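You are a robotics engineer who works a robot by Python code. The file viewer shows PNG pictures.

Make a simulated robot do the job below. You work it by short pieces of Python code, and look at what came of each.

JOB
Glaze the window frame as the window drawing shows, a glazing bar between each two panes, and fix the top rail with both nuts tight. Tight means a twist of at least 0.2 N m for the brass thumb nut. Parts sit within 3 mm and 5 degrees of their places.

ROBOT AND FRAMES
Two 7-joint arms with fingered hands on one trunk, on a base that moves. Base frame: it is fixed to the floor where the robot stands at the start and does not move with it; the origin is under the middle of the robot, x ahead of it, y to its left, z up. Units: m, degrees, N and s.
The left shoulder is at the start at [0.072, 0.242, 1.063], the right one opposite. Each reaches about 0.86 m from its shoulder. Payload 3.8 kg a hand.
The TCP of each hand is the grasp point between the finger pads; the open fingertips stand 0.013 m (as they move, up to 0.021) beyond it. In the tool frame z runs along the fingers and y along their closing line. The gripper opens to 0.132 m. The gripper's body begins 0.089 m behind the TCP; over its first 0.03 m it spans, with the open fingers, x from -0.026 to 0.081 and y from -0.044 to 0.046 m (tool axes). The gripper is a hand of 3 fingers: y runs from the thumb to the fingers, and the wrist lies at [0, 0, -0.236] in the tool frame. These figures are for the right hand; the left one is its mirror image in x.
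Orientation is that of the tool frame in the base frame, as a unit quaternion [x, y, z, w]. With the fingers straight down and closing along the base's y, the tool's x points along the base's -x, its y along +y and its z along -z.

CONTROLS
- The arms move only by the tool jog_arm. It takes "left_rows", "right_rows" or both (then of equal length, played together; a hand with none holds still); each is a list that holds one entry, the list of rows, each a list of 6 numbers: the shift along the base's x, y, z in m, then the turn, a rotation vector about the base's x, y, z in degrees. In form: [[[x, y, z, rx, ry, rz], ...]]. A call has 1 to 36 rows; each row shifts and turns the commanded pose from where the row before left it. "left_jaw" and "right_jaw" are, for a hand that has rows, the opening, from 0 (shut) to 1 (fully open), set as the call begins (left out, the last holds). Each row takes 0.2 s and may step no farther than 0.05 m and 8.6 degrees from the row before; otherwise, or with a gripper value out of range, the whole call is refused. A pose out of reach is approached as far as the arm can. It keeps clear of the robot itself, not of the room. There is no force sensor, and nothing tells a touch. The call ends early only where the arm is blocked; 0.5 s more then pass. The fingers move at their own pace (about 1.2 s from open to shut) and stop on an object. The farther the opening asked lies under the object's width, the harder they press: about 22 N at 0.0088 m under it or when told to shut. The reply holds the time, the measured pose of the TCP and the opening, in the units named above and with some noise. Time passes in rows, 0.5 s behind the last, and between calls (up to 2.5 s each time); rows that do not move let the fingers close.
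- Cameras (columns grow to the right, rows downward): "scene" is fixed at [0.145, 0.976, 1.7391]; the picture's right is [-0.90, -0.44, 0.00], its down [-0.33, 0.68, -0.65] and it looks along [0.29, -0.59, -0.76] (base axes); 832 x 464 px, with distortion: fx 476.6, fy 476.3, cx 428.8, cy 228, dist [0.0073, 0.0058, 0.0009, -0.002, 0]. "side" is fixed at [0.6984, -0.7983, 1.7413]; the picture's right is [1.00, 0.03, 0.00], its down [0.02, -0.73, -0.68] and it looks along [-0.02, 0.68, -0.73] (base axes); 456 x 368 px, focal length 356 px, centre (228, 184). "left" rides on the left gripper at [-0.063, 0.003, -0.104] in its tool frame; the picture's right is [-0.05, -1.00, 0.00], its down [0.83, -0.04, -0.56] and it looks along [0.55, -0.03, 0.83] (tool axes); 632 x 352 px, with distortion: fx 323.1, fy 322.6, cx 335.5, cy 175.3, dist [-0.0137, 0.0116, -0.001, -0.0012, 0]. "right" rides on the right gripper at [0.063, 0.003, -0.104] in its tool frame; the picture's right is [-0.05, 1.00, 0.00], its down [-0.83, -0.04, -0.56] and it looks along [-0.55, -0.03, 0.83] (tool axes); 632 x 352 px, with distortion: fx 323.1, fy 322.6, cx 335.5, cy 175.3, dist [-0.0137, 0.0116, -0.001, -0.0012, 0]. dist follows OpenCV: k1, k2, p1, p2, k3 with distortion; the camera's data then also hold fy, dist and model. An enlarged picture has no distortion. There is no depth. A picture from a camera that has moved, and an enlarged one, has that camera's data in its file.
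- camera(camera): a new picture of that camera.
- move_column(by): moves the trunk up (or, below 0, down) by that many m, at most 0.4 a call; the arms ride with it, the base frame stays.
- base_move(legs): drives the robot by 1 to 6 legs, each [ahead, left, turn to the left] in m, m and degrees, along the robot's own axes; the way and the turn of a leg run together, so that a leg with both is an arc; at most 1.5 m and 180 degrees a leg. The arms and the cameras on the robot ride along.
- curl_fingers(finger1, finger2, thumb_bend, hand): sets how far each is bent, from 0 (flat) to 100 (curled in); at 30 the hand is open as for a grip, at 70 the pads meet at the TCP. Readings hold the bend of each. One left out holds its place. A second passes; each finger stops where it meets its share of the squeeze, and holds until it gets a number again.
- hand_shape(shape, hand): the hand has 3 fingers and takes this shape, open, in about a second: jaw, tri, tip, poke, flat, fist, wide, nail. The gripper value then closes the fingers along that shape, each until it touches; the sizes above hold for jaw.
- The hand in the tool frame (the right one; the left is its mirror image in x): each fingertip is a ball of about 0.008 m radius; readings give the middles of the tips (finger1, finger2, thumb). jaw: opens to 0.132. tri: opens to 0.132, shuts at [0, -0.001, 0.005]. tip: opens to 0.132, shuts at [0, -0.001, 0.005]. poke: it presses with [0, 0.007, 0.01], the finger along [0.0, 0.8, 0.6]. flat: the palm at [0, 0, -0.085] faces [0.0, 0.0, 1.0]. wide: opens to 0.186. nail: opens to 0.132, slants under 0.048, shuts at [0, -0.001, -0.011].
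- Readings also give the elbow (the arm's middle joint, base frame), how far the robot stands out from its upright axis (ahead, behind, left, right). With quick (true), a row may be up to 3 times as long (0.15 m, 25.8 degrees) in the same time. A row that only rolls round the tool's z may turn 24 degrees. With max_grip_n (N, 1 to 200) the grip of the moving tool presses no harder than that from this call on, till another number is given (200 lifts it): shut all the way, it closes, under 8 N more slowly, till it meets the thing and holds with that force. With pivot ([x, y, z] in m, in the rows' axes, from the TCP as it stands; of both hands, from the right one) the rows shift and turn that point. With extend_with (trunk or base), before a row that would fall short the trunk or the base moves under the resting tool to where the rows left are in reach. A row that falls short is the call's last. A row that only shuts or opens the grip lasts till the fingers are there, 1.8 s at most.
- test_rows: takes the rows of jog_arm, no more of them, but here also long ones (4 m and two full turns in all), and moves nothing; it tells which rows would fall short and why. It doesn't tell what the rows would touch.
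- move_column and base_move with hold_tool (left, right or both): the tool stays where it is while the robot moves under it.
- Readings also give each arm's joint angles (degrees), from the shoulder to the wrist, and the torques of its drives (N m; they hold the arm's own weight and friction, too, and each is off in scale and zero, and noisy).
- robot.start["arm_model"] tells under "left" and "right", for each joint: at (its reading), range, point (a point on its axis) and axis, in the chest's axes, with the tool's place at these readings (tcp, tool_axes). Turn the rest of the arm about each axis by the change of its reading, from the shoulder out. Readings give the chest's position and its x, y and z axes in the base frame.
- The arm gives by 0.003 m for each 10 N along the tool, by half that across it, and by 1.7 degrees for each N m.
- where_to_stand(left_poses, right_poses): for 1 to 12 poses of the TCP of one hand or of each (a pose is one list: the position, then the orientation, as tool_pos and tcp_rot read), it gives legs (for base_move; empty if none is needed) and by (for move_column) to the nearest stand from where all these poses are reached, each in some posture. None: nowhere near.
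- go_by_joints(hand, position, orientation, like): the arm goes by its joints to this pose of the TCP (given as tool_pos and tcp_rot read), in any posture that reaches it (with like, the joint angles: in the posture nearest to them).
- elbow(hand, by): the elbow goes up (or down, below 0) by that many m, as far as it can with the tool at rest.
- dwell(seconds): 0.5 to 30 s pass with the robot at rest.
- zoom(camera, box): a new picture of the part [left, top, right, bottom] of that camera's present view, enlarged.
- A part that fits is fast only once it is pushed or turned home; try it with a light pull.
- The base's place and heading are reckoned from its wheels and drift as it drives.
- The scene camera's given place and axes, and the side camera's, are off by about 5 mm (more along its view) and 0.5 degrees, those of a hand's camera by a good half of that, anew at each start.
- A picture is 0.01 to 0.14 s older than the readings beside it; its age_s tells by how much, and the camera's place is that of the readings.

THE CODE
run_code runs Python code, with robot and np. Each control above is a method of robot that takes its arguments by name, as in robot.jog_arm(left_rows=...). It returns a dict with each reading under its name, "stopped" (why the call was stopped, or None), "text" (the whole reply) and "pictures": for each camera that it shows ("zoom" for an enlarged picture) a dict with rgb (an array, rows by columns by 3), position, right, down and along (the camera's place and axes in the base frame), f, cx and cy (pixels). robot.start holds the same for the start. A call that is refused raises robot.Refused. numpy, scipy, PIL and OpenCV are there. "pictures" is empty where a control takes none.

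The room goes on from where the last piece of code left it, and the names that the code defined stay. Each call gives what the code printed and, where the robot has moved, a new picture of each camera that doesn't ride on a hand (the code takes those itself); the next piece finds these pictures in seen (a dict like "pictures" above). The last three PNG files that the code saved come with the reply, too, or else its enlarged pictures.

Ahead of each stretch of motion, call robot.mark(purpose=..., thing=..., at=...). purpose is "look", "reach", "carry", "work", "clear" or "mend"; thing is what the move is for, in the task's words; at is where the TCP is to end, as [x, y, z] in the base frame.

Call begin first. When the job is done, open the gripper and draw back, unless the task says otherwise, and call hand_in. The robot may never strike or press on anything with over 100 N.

Request:
begin()

```text
The code runs in /workdir/runs/start0.
time: 0.0
left_tool_pos: [0.3727, 0.3871, 1.1005]
left_tcp_rot: [0.0, 1.0, 0.0, 0.0]
left_opening: 0.132
left_shape: jaw
left_bend: [30.0, 30.0, 30.0]
left_fingertips: [[-0.0113, 0.0743, 0.005], [0.0119, 0.0743, 0.0052], [0.0003, -0.0745, 0.0038]]
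left_joint angles: [37.9, 121.1, 17.3, 103.4, -53.5, 107.0, -58.3]
left_joint torques: [5.52, 11.42, 5.08, -2.07, -0.03, -0.09, -0.25]
left_elbow: [0.122, 0.5129, 1.233]
right_tool_pos: [0.3006, 0.0459, 1.2149]
right_tcp_rot: [0.0, 1.0, -0.001, 0.0]
right_opening: 0.1318
right_shape: jaw
right_bend: [30.0, 30.0, 30.0]
right_fingertips: [[0.0117, 0.0736, 0.0054], [-0.0126, 0.0738, 0.0045], [0.0005, -0.0759, 0.0044]]
right_joint angles: [154.5, 34.7, -56.7, 83.8, 130.3, -115.2, 10.6]
right_joint torques: [9.73, 3.55, 4.93, -3.01, 0.0, -0.12, -0.08]
right_elbow: [0.326, -0.218, 1.309]
trunk travel left (down, up): [-0.375, 0.107]
robot x, y, heading: [-0.0005, 0.0015, -0.3]
stands out: [0.46, 0.28, 0.591, 0.298]
chest position: [0.0417, 0.0008, 1.0741]
chest axes: [[0.8929, 0.0, -0.4503], [0.0, 1.0, 0.0], [0.4503, 0.0, 0.8929]]
at 0 s; pictures: scene, side
```

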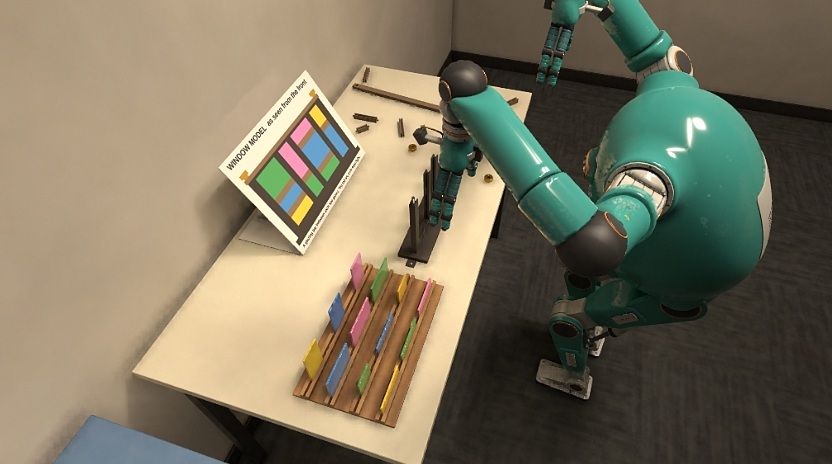

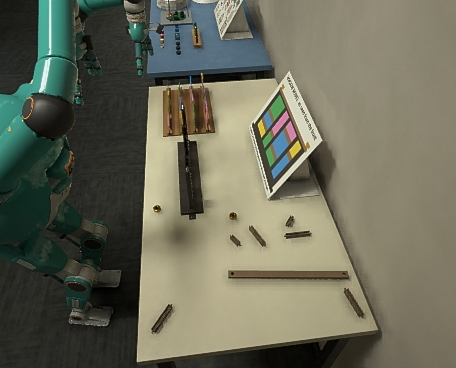

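```python
from PIL import Image
import cv2, json
print(robot.start.keys())
def save(p,name,scale=1):
    im=Image.fromarray(np.asarray(p['rgb']).astype(np.uint8))
    if scale!=1: im=im.resize((int(im.width*scale),int(im.height*scale)),Image.LANCZOS)
    im.save(name)
for k,p in robot.start['pictures'].items(): print(k,{a:b for a,b in p.items() if a!='rgb'})
z1=robot.zoom(camera='scene',box=[210,60,380,260])['pictures']['zoom']; save(z1,'z1.png')
print({a:b for a,b in z1.items() if a!='rgb'}, z1['rgb'].shape)
z2=robot.zoom(camera='scene',box=[280,240,460,440])['pictures']['zoom']; save(z2,'z2.png')
z3=robot.zoom(camera='scene',box=[370,130,510,280])['pictures']['zoom']; save(z3,'z3.png')
print(robot.start['arm_model'])
```

```text
dict_keys(['stopped', 'text', 'time', 'left_tool_pos', 'left_tcp_rot', 'left_opening', 'left_shape', 'left_bend', 'left_fingertips', 'left_joint angles', 'left_joint torques', 'left_elbow', 'right_tool_pos', 'right_tcp_rot', 'right_opening', 'right_shape', 'right_bend', 'right_fingertips', 'right_joint angles', 'right_joint torques', 'right_elbow', 'trunk travel left (down, up)', 'robot x, y, heading', 'stands out', 'chest position', 'chest axes', 'pictures', 'arm_model'])
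scene {'position': array([0.145 , 0.976 , 1.7391]), 'right': array([-0.8973, -0.4415,  0.    ]), 'down': array([-0.3342,  0.6792, -0.6534]), 'along': array([ 0.2885, -0.5863, -0.757 ]), 'f': 476.6, 'cx': 428.8, 'cy': 228.0, 'fy': 476.3, 'dist': array([ 0.0073,  0.0058,  0.0009, -0.002 ,  0.    ]), 'model': 'radial', 'age_s': 0.097}
right {'position': array([0.2373, 0.0476, 1.318 ]), 'right': array([0.0526, 0.9987, 0.0017]), 'down': array([ 0.8313, -0.0448,  0.554 ]), 'along': array([ 0.5533, -0.0277, -0.8325]), 'f': 323.1, 'cx': 335.5, 'cy': 175.3, 'fy': 322.6, 'dist': array([-0.0137,  0.0116, -0.001 , -0.0012,  0.    ]), 'model': 'radial', 'age_s': 0.029}
left {'position': array([0.4357, 0.3903, 1.2041]), 'right': array([ 5.310e-02, -9.986e-01,  3.000e-04]), 'down': array([-0.831 , -0.0441,  0.5546]), 'along': array([-0.5538, -0.0297, -0.8321]), 'f': 323.1, 'cx': 335.5, 'cy': 175.3, 'fy': 322.6, 'dist': array([-0.0137,  0.0116, -0.001 , -0.0012,  0.    ]), 'model': 'radial', 'age_s': 0.029}
side {'position': array([ 0.6984, -0.7983,  1.7413]), 'right': array([0.9997, 0.0264, 0.    ]), 'down': array([ 0.0193, -0.7302, -0.683 ]), 'along': array([-0.018 ,  0.6827, -0.7304]), 'f': 355.6, 'cx': 228.0, 'cy': 184.0, 'age_s': 0.074}
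{'position': array([0.145 , 0.976 , 1.7391]), 'right': array([-0.8973, -0.4415,  0.    ]), 'down': array([-0.3342,  0.6792, -0.6534]), 'along': array([ 0.2885, -0.5863, -0.757 ]), 'f': 1097.9, 'cx': 722.8, 'cy': 386.9, 'age_s': 0.097} (461, 832, 3)
{'left': {'at': [37.92, 121.09, 17.29, 103.43, -53.54, 107.0, -58.27], 'range': [[-66.0, 170.0], [-23.0, 147.0], [-147.0, 147.0], [2.0, 144.0], [-164.0, 164.0], [-115.0, 115.0], [-172.0, 172.0]], 'point': [[0.02, 0.1739, 0.0], [0.0325, 0.2416, 0.0041], [0.0183, 0.3259, 0.0494], [0.002, 0.5134, 0.1774], [0.0583, 0.4885, 0.2558], [0.1786, 0.3867, 0.3828], [0.2034, 0.3867, 0.3336]], 'axis': [[0.0, -0.9553, -0.2955], [0.7889, -0.1816, 0.5871], [0.1476, -0.8713, -0.468], [0.804, 0.3813, -0.4563], [-0.5945, 0.5028, -0.6274], [0.4699, 0.8505, 0.2363], [-0.4501, 0.0006, 0.893]], 'slides': [False, False, False, False, False, False, False], 'tcp': [0.285, 0.3866, 0.1717], 'tool_axes': [[-0.893, 0.0, -0.4501], [0.0003, 1.0, -0.0005], [0.4501, -0.0006, -0.893]]}, 'right': {'at': [154.48, 34.7, -56.72, 83.76, 130.33, -115.17, 10.57], 'range': [[-66.0, 170.0], [-23.0, 147.0], [-147.0, 147.0], [2.0, 144.0], [-164.0, 164.0], [-115.0, 115.0], [-172.0, 172.0]], 'point': [[0.02, -0.1739, 0.0], [0.0288, -0.2314, 0.0371], [0.0685, -0.2347, 0.1252], [0.1498, -0.2156, 0.3369], [0.1308, -0.1347, 0.3921], [0.062, 0.0454, 0.4538], [0.0868, 0.0454, 0.4047]], 'axis': [[0.0, -0.9553, 0.2955], [0.9024, -0.1273, -0.4116], [0.4109, -0.0332, 0.9111], [-0.8256, -0.4375, 0.3564], [-0.3398, 0.8897, 0.3049], [0.8777, 0.1835, 0.4427], [0.4503, 0.0, -0.8929]], 'slides': [False, False, False, False, False, False, False], 'tcp': [0.1685, 0.0454, 0.2428], 'tool_axes': [[-0.8929, 0.0, -0.4503], [0.0, 1.0, 0.0], [0.4503, 0.0, -0.8929]]}}
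at 0 s; pictures: z1.png, z2.png, z3.png
```

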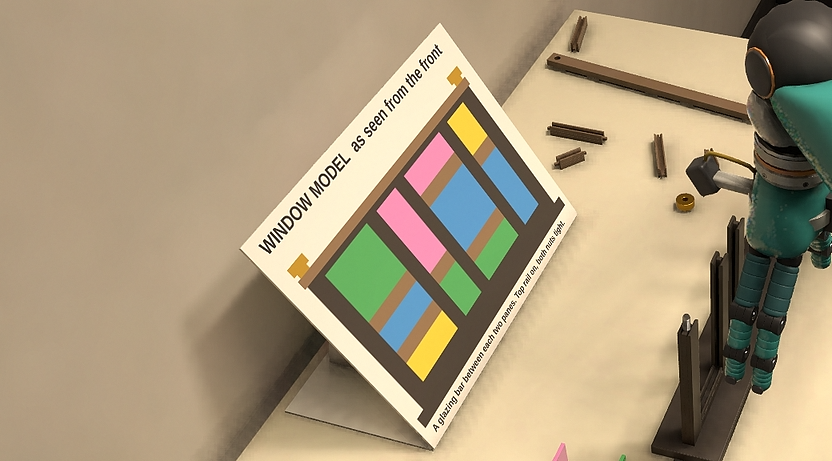

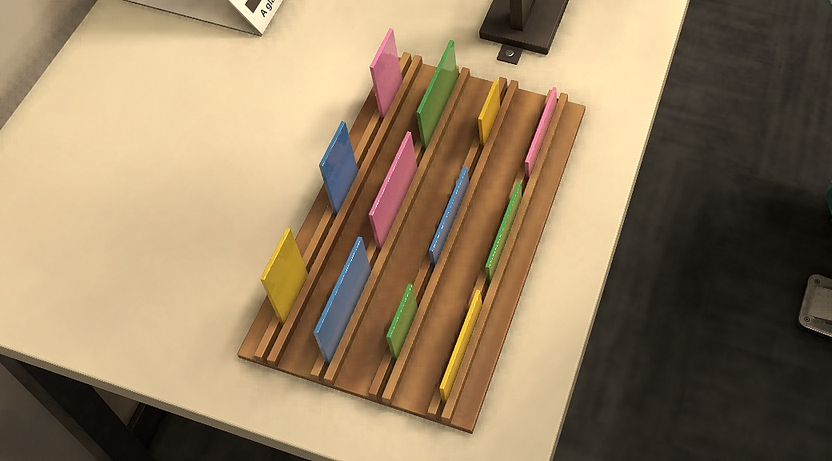

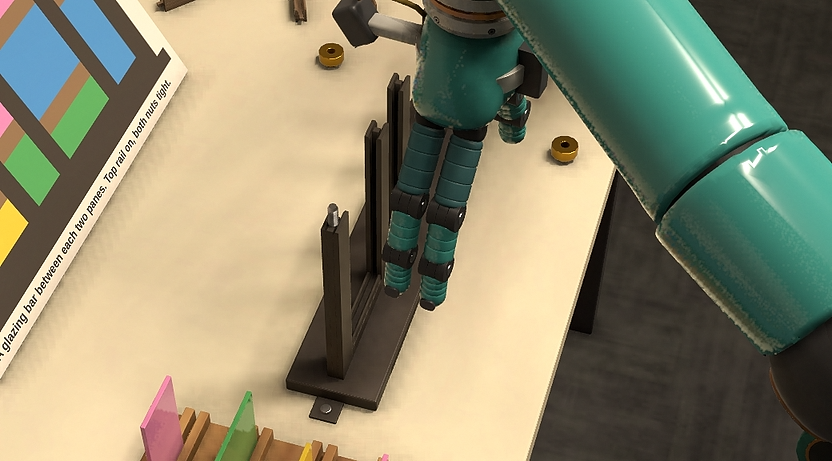

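```python
save(robot.start['pictures']['left'],'l.png',2); save(robot.start['pictures']['right'],'r.png',2)
z=robot.zoom(camera='side',box=[140,190,380,360])['pictures']['zoom']; save(z,'z1.png',2)
```

```text
at 0 s; pictures: l.png, r.png, z1.png
```

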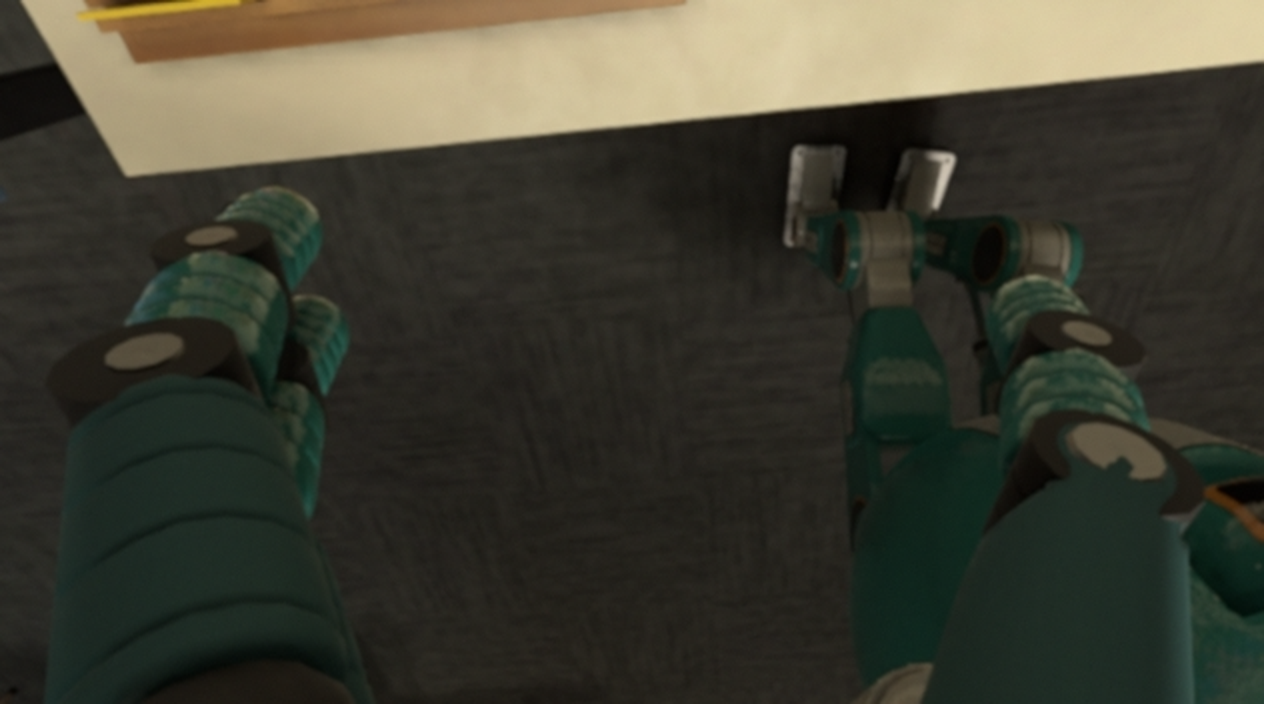

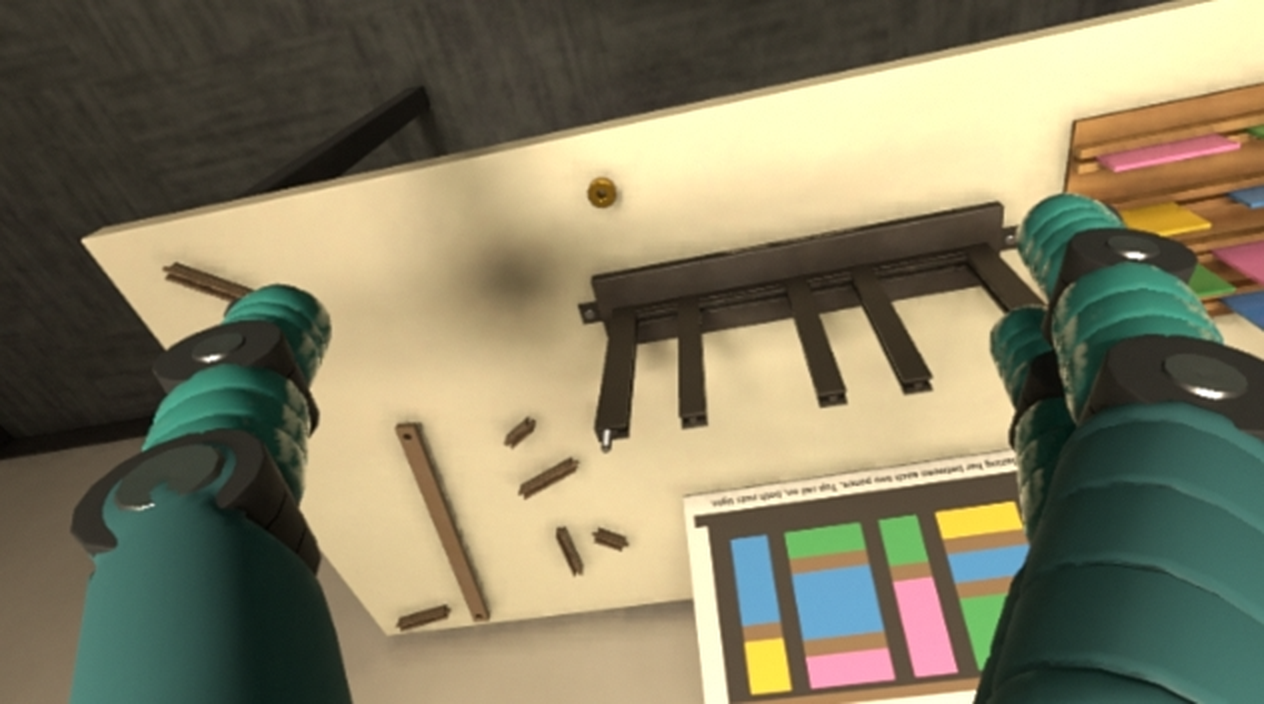

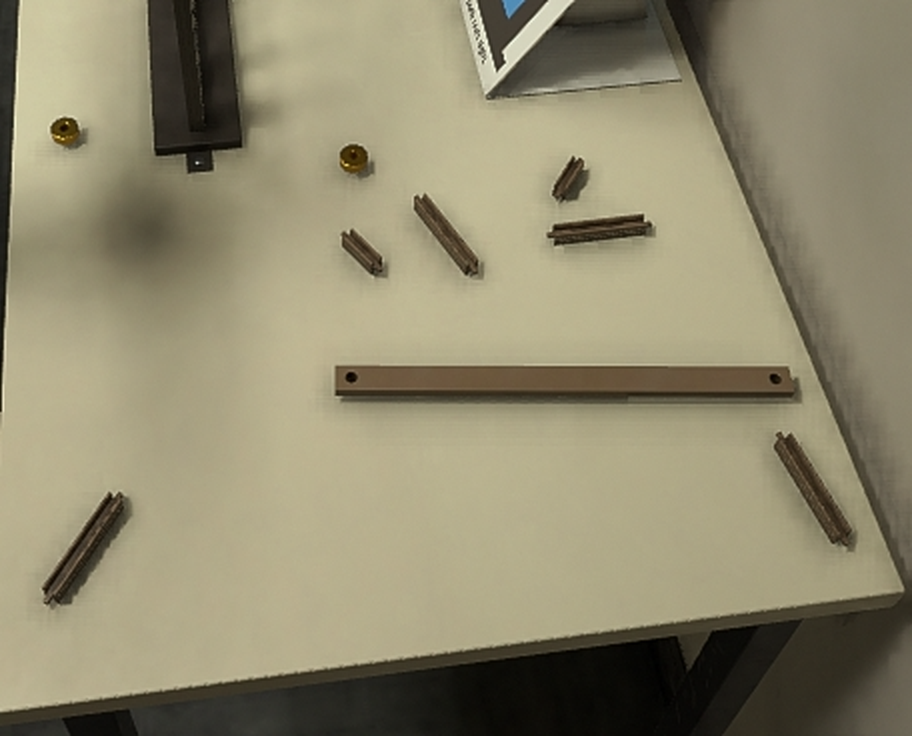

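```python
P={}
def zoom(cam,box,name,scale=1):
    z=robot.zoom(camera=cam,box=box)['pictures']['zoom']; P[name]=z; save(z,name+'.png',scale); 
    print(name,z['rgb'].shape,z['f'],z['cx'],z['cy']); return z
zoom('right',[280,90,400,240],'a1',2)
zoom('right',[380,90,530,210],'a2',2)
zoom('right',[330,215,530,352],'a3',2)
```

```text
a1 (351, 632, 3) 754.1 305.2 199.6
a2 (351, 632, 3) 939.5 -33.4 249.1
a3 (351, 632, 3) 818.7 74.6 -101.0
at 0 s; pictures: a1.png, a2.png, a3.png
```

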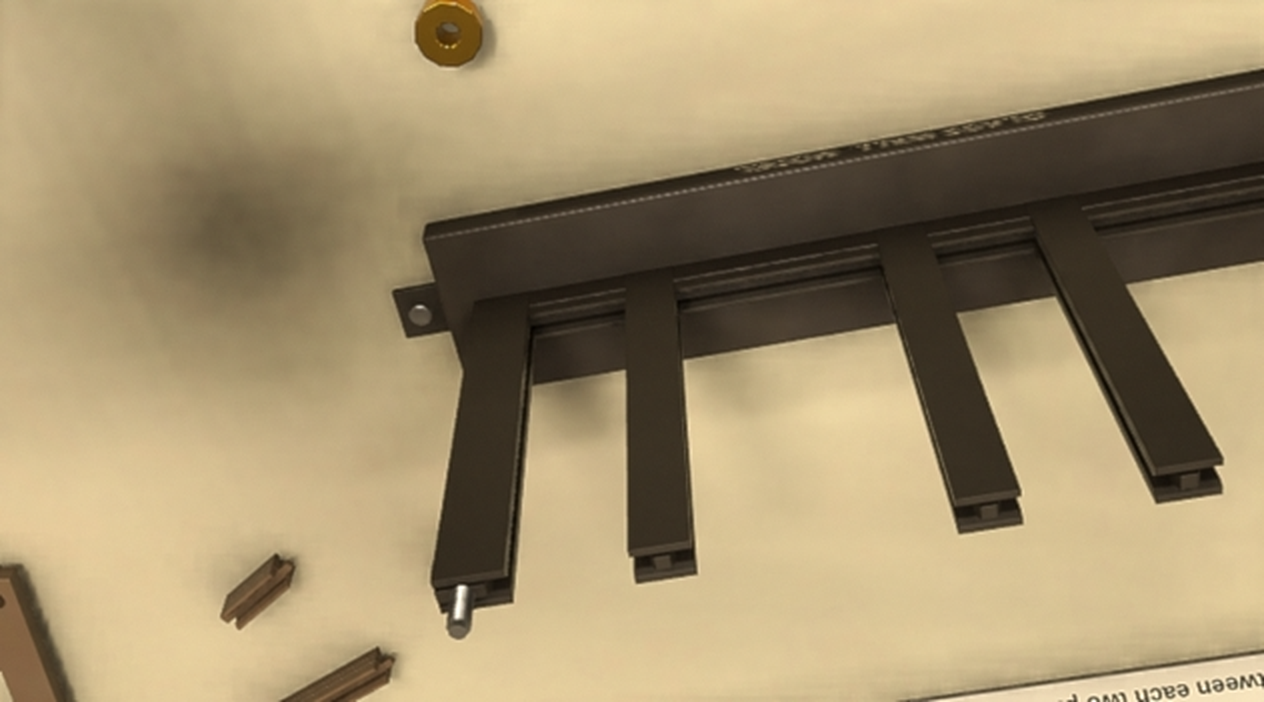

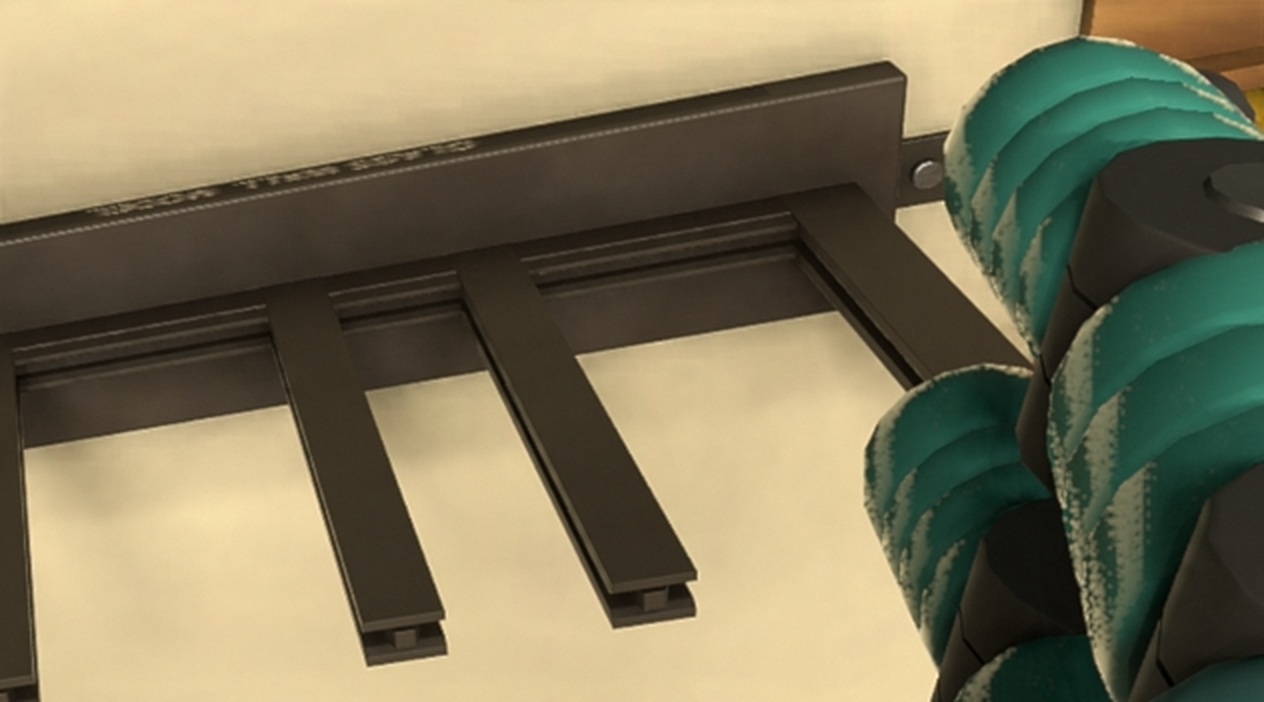

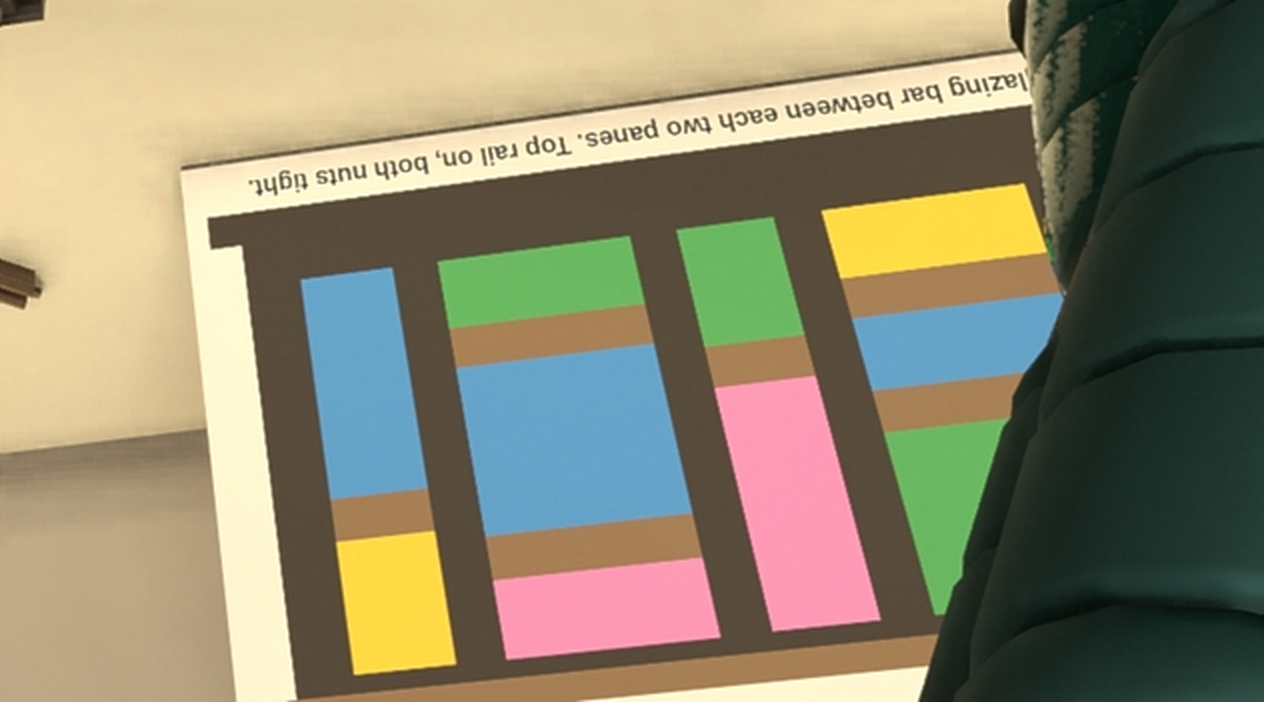

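```python
zoom('scene',[385,140,470,275],'b1',2)
zoom('side',[160,70,230,145],'b2',2)
zoom('side',[150,135,250,230],'b3',2)
```

```text
b1 (461, 832, 3) 1625.1 420.1 300.2
b2 (368, 456, 3) 1744.7 389.9 559.4
b3 (368, 456, 3) 1377.4 336.5 189.8
at 0 s; pictures: b1.png, b2.png, b3.png
```

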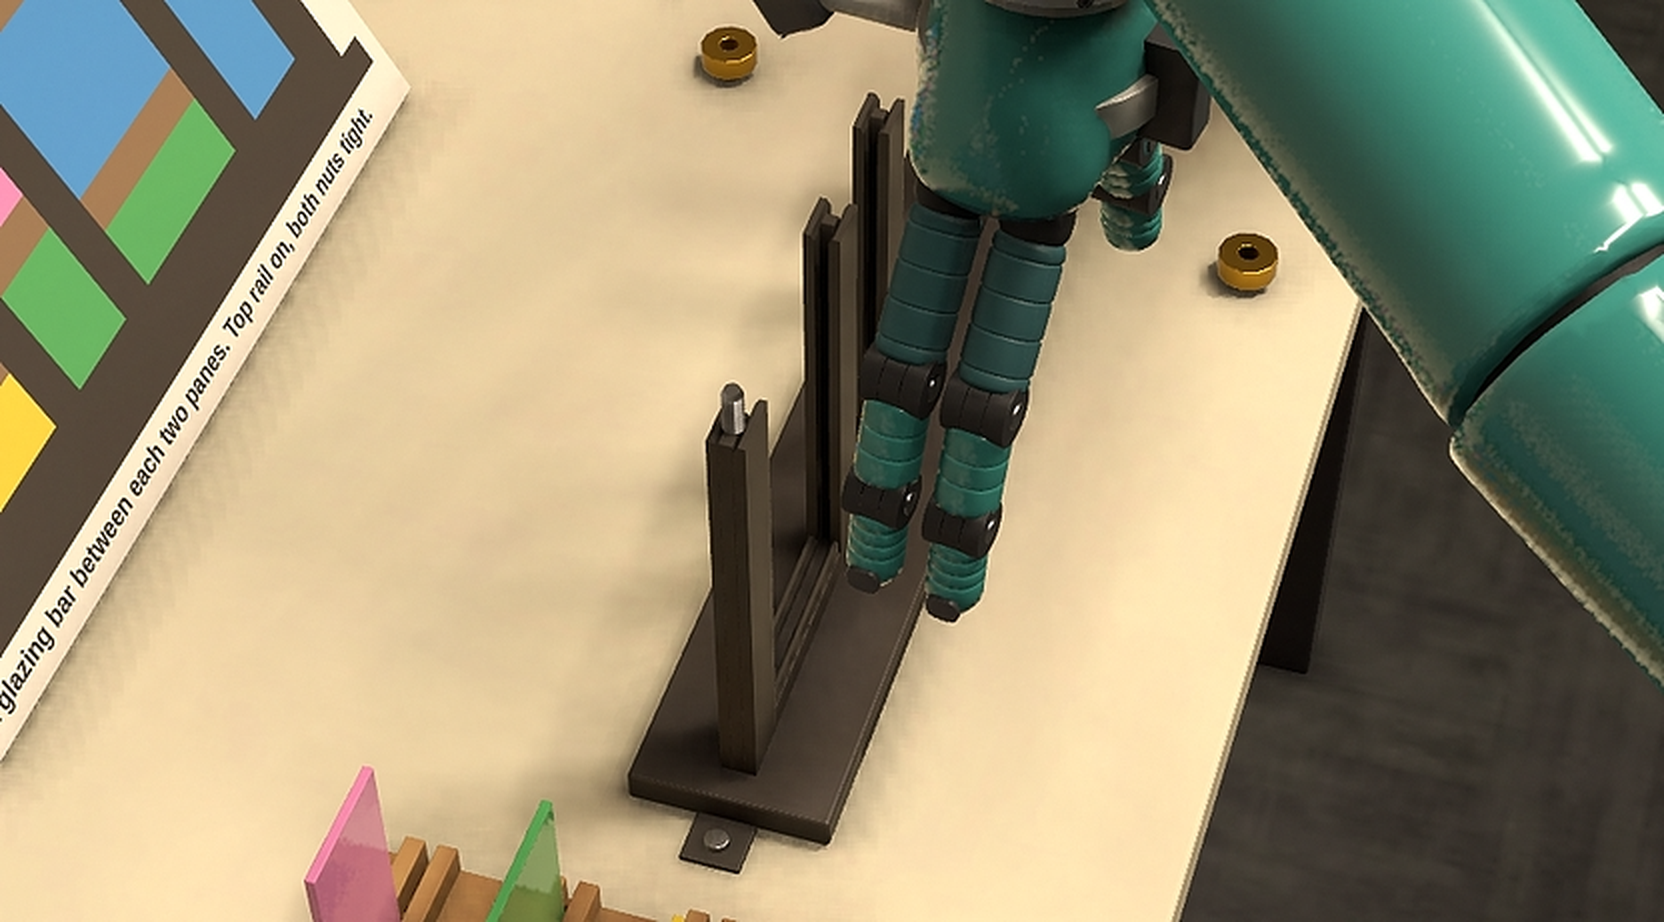

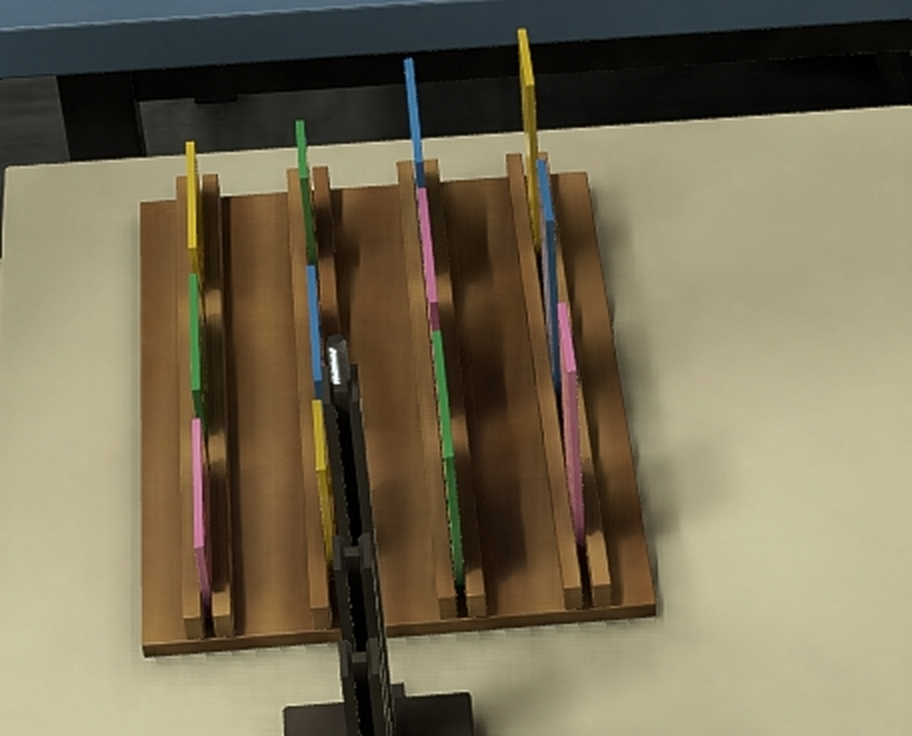

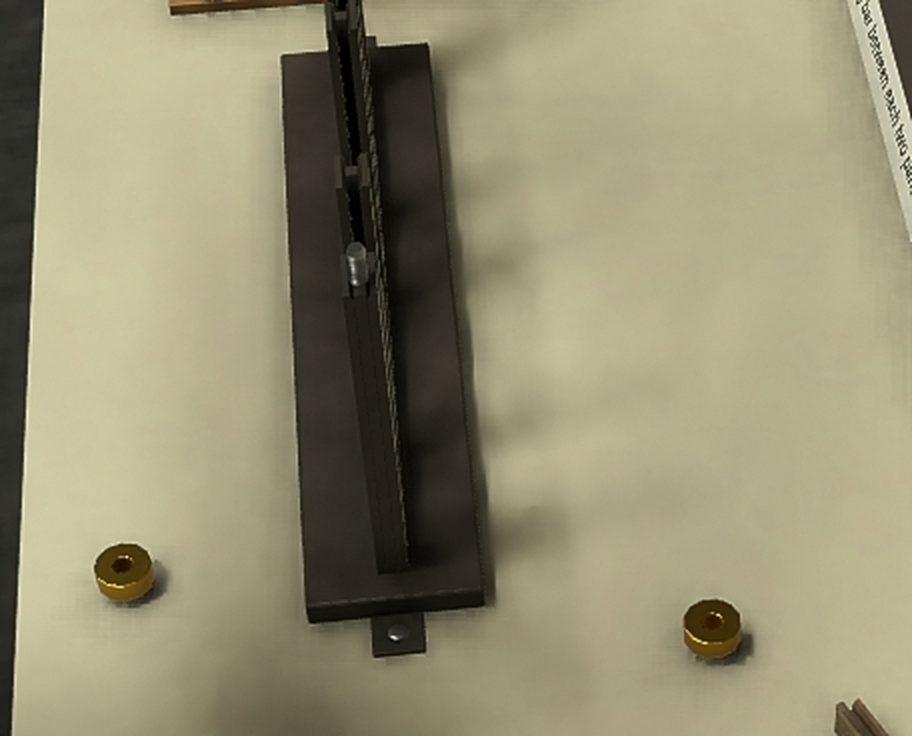

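```python
zoom('scene',[310,245,450,335],'c1',1.8)
zoom('scene',[290,315,430,430],'c2',1.8)
zoom('scene',[340,60,480,155],'c3',1.8)
```

```text
c1 (461, 832, 3) 2438.4 664.9 -86.7
c2 (461, 832, 3) 1912.5 690.7 -348.3
c3 (461, 832, 3) 2307.3 506.2 814.0
at 0 s; pictures: c1.png, c2.png, c3.png
```

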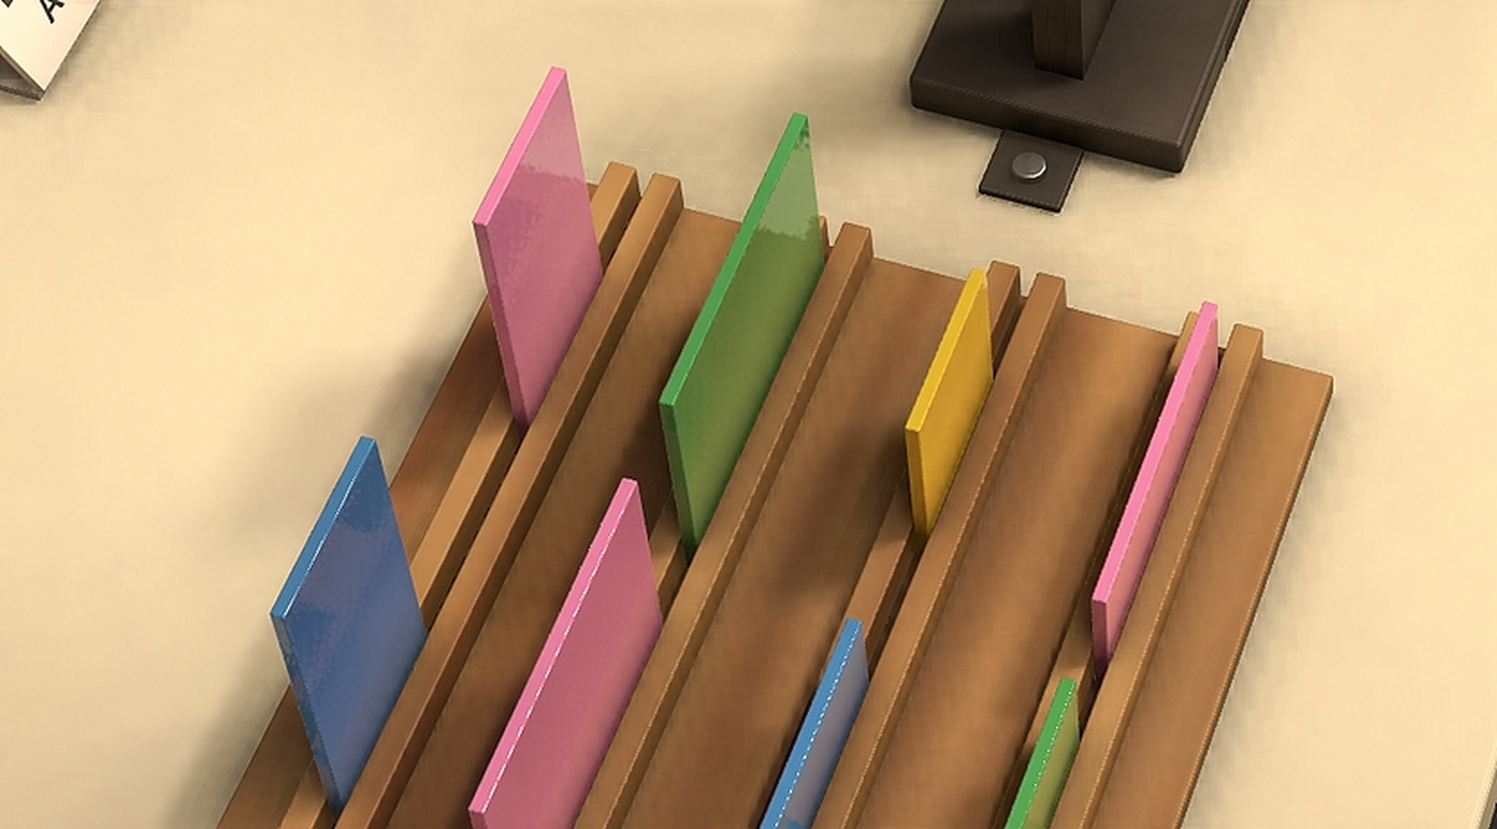

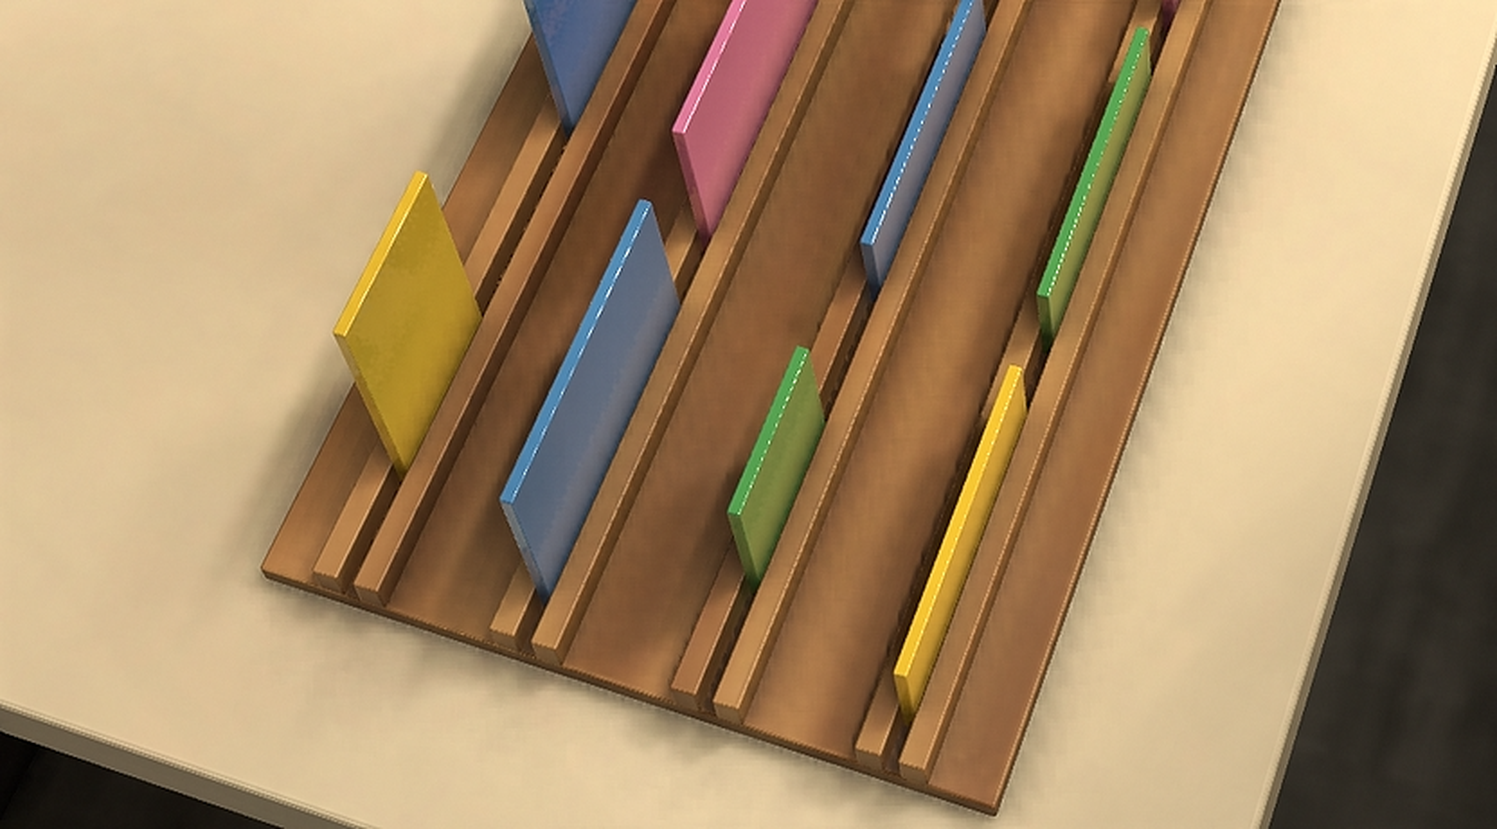

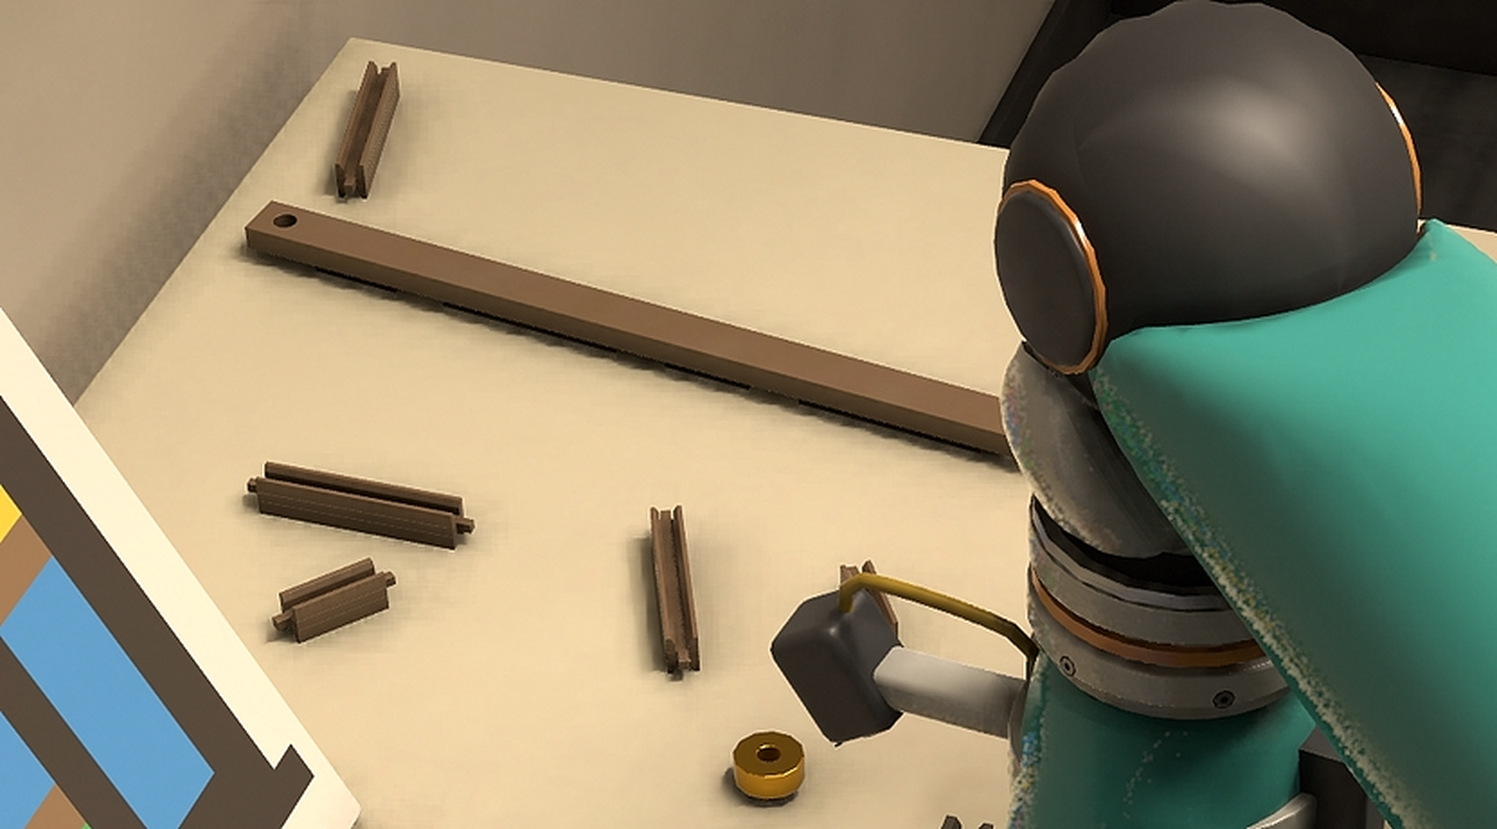

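```python
from scipy.spatial.transform import Rotation as Rot
from scipy.optimize import least_squares
np.set_printoptions(precision=4,suppress=True,linewidth=150)
def ray(p,u,v):
    fx=p['f']; fy=p.get('fy',fx)
    x=(u-p['cx'])/fx; y=(v-p['cy'])/fy
    if 'dist' in p and p['dist'] is not None:
        K=np.array([[fx,0,p['cx']],[0,fy,p['cy']],[0,0,1.]])
        x,y=cv2.undistortPoints(np.array([[[u,v]]],float),K,np.array(p['dist'],float)).ravel()
    d=np.array(p['along'])+x*np.array(p['right'])+y*np.array(p['down'])
    return np.array(p['position'],float),d/np.linalg.norm(d)
def proj(p,X):
    X=np.atleast_2d(X)-np.array(p['position'])
    z=X@np.array(p['along']); x=X@np.array(p['right'])/z; y=X@np.array(p['down'])/z
    if 'dist' in p and p['dist'] is not None:
        k1,k2,p1,p2,k3=p['dist']; r2=x*x+y*y; c=1+k1*r2+k2*r2*r2+k3*r2**3
        x,y=x*c+2*p1*x*y+p2*(r2+2*x*x), y*c+p1*(r2+2*y*y)+2*p2*x*y
    return np.stack([p['cx']+p['f']*x,p['cy']+p.get('fy',p['f'])*y],-1)
def tri(obs):
    A=np.zeros((3,3));b=np.zeros(3);rs=[]
    for p,u,v in obs:
        o,d=ray(p,u,v); M=np.eye(3)-np.outer(d,d); A+=M; b+=M@o; rs.append((o,M))
    X=np.linalg.solve(A,b)
    return X,np.array([np.linalg.norm(M@(X-o)) for o,M in rs])
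def onz(p,u,v,z):
    o,d=ray(p,u,v); return o+d*(z-o[2])/d[2]
SC={'a1':2,'a2':2,'a3':2,'b1':2,'b2':2,'b3':2,'c1':1.8,'c2':1.8,'c3':1.8,'s1':2,'r0':2,'l0':2}
P['s1']=z; P['r0']=robot.start['pictures']['right']; P['l0']=robot.start['pictures']['left']
def O(n,u,v): return (P[n],u/SC[n],v/SC[n])
obs0={
'nutA':[('b1',1248,254),('b3',122,565),('a1',449,35)],
'nutB':[('b1',729,44),('b3',712,621)],
'studL':[('b1',732,390),('b2',336,342)],
'studR':[('a1',459,631),('b3',356,249)],
'screwL':[('c1',1029,166),('a2',927,175)],
'screwR':[('a1',420,314),('b3',398,632)],
'baseLF':[('c1',1184,146),('a2',905,78),('b3',281,56)],
'baseLB':[('c1',911,80),('b3',429,43)],
'baseRF':[('a1',426,239),('b3',307,606)],
'railfar':[('c3',285,220),('s1',775,379),('r0',480,616)],
'railnear':[('s1',351,377),('r0',407,436)],
'rackRF':[('c1',1333,378),('b2',143,646),('r0',1074,123)],
'rackLF':[('c2',997,806),('b2',140,203),('l0',136,62)],
'rackLB':[('c2',262,569),('b2',587,173)],
'tabFR':[('c3',351,39),('s1',903,592),('r0',387,634)],
'p2':[('a2',654,600),('b1',829,218),('b2',351,551)],
'p3':[('a2',405,639),('b1',879,114),('b2',360,658)],
'p4':[('a1',662,562),('b3',352,171)],
'pinkT1':[('c1',558,69),('b2',570,371)],
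'pinkT2':[('c1',480,223),('b2',564,305)],
'yelT2':[('c2',340,334),('b2',522,30)],
'yelsT2':[('c2',901,674),('b2',190,143),('l0',80,17)],
}
for k,o in obs0.items(): print(k,*tri([O(*a) for a in o]))
```

```text
nutA [ 0.4336 -0.0206  0.7805] [0.0064 0.0033 0.0033]
nutB [ 0.6995 -0.0446  0.7816] [0.004 0.004]
studL [0.5041 0.3181 0.9759] [0.0039 0.0039]
studR [ 0.5503 -0.0139  0.9734] [0.0013 0.0013]
screwL [0.5014 0.3499 0.7674] [0.0035 0.0035]
screwR [ 0.5555 -0.0478  0.7696] [0.0011 0.0011]
baseLF [0.4613 0.331  0.7799] [0.0045 0.0026 0.0032]
baseLB [0.5396 0.3454 0.7812] [0.0031 0.0031]
baseRF [ 0.5154 -0.0401  0.7779] [0.0003 0.0003]
railfar [ 1.034  -0.2589  0.7776] [0.0065 0.0021 0.0053]
railnear [ 0.6961 -0.2663  0.7773] [0.0018 0.0018]
rackRF [0.3942 0.3771 0.7736] [0.0051 0.0038 0.0037]
rackLF [0.3428 0.719  0.7759] [0.0032 0.0056 0.0049]
rackLB [0.5613 0.7563 0.778 ] [0.0018 0.0018]
tabFR [ 1.0994 -0.4168  0.7589] [0.0075 0.0023 0.0062]
p2 [0.5199 0.2103 0.9566] [0.004  0.0058 0.004 ]
p3 [0.5291 0.1513 0.9558] [0.0038 0.0054 0.0035]
p4 [0.5404 0.0493 0.9568] [0.0016 0.0016]
pinkT1 [0.5797 0.4441 0.8767] [0.0035 0.0035]
pinkT2 [0.573  0.4926 0.8766] [0.0026 0.0026]
yelT2 [0.5371 0.7184 0.8789] [0.0022 0.0022]
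yelsT2 [0.3734 0.7105 0.8153] [0.0039 0.0053 0.0049]
at 0 s; pictures: none, as the robot has not moved
```

```python
zoom('right',[240,200,330,295],'d1',2); SC['d1']=2
zoom('side',[220,200,320,260],'d2',2.5); SC['d2']=2.5
zoom('scene',[345,105,425,155],'d3',1.8); SC['d3']=1.8
```

```text
d1 (351, 632, 3) 1188.4 501.7 -91.2
d2 (368, 456, 3) 1621.5 36.5 -25.8
d3 (461, 832, 3) 4382.6 817.9 1131.8
at 0 s; pictures: d1.png, d2.png, d3.png
```

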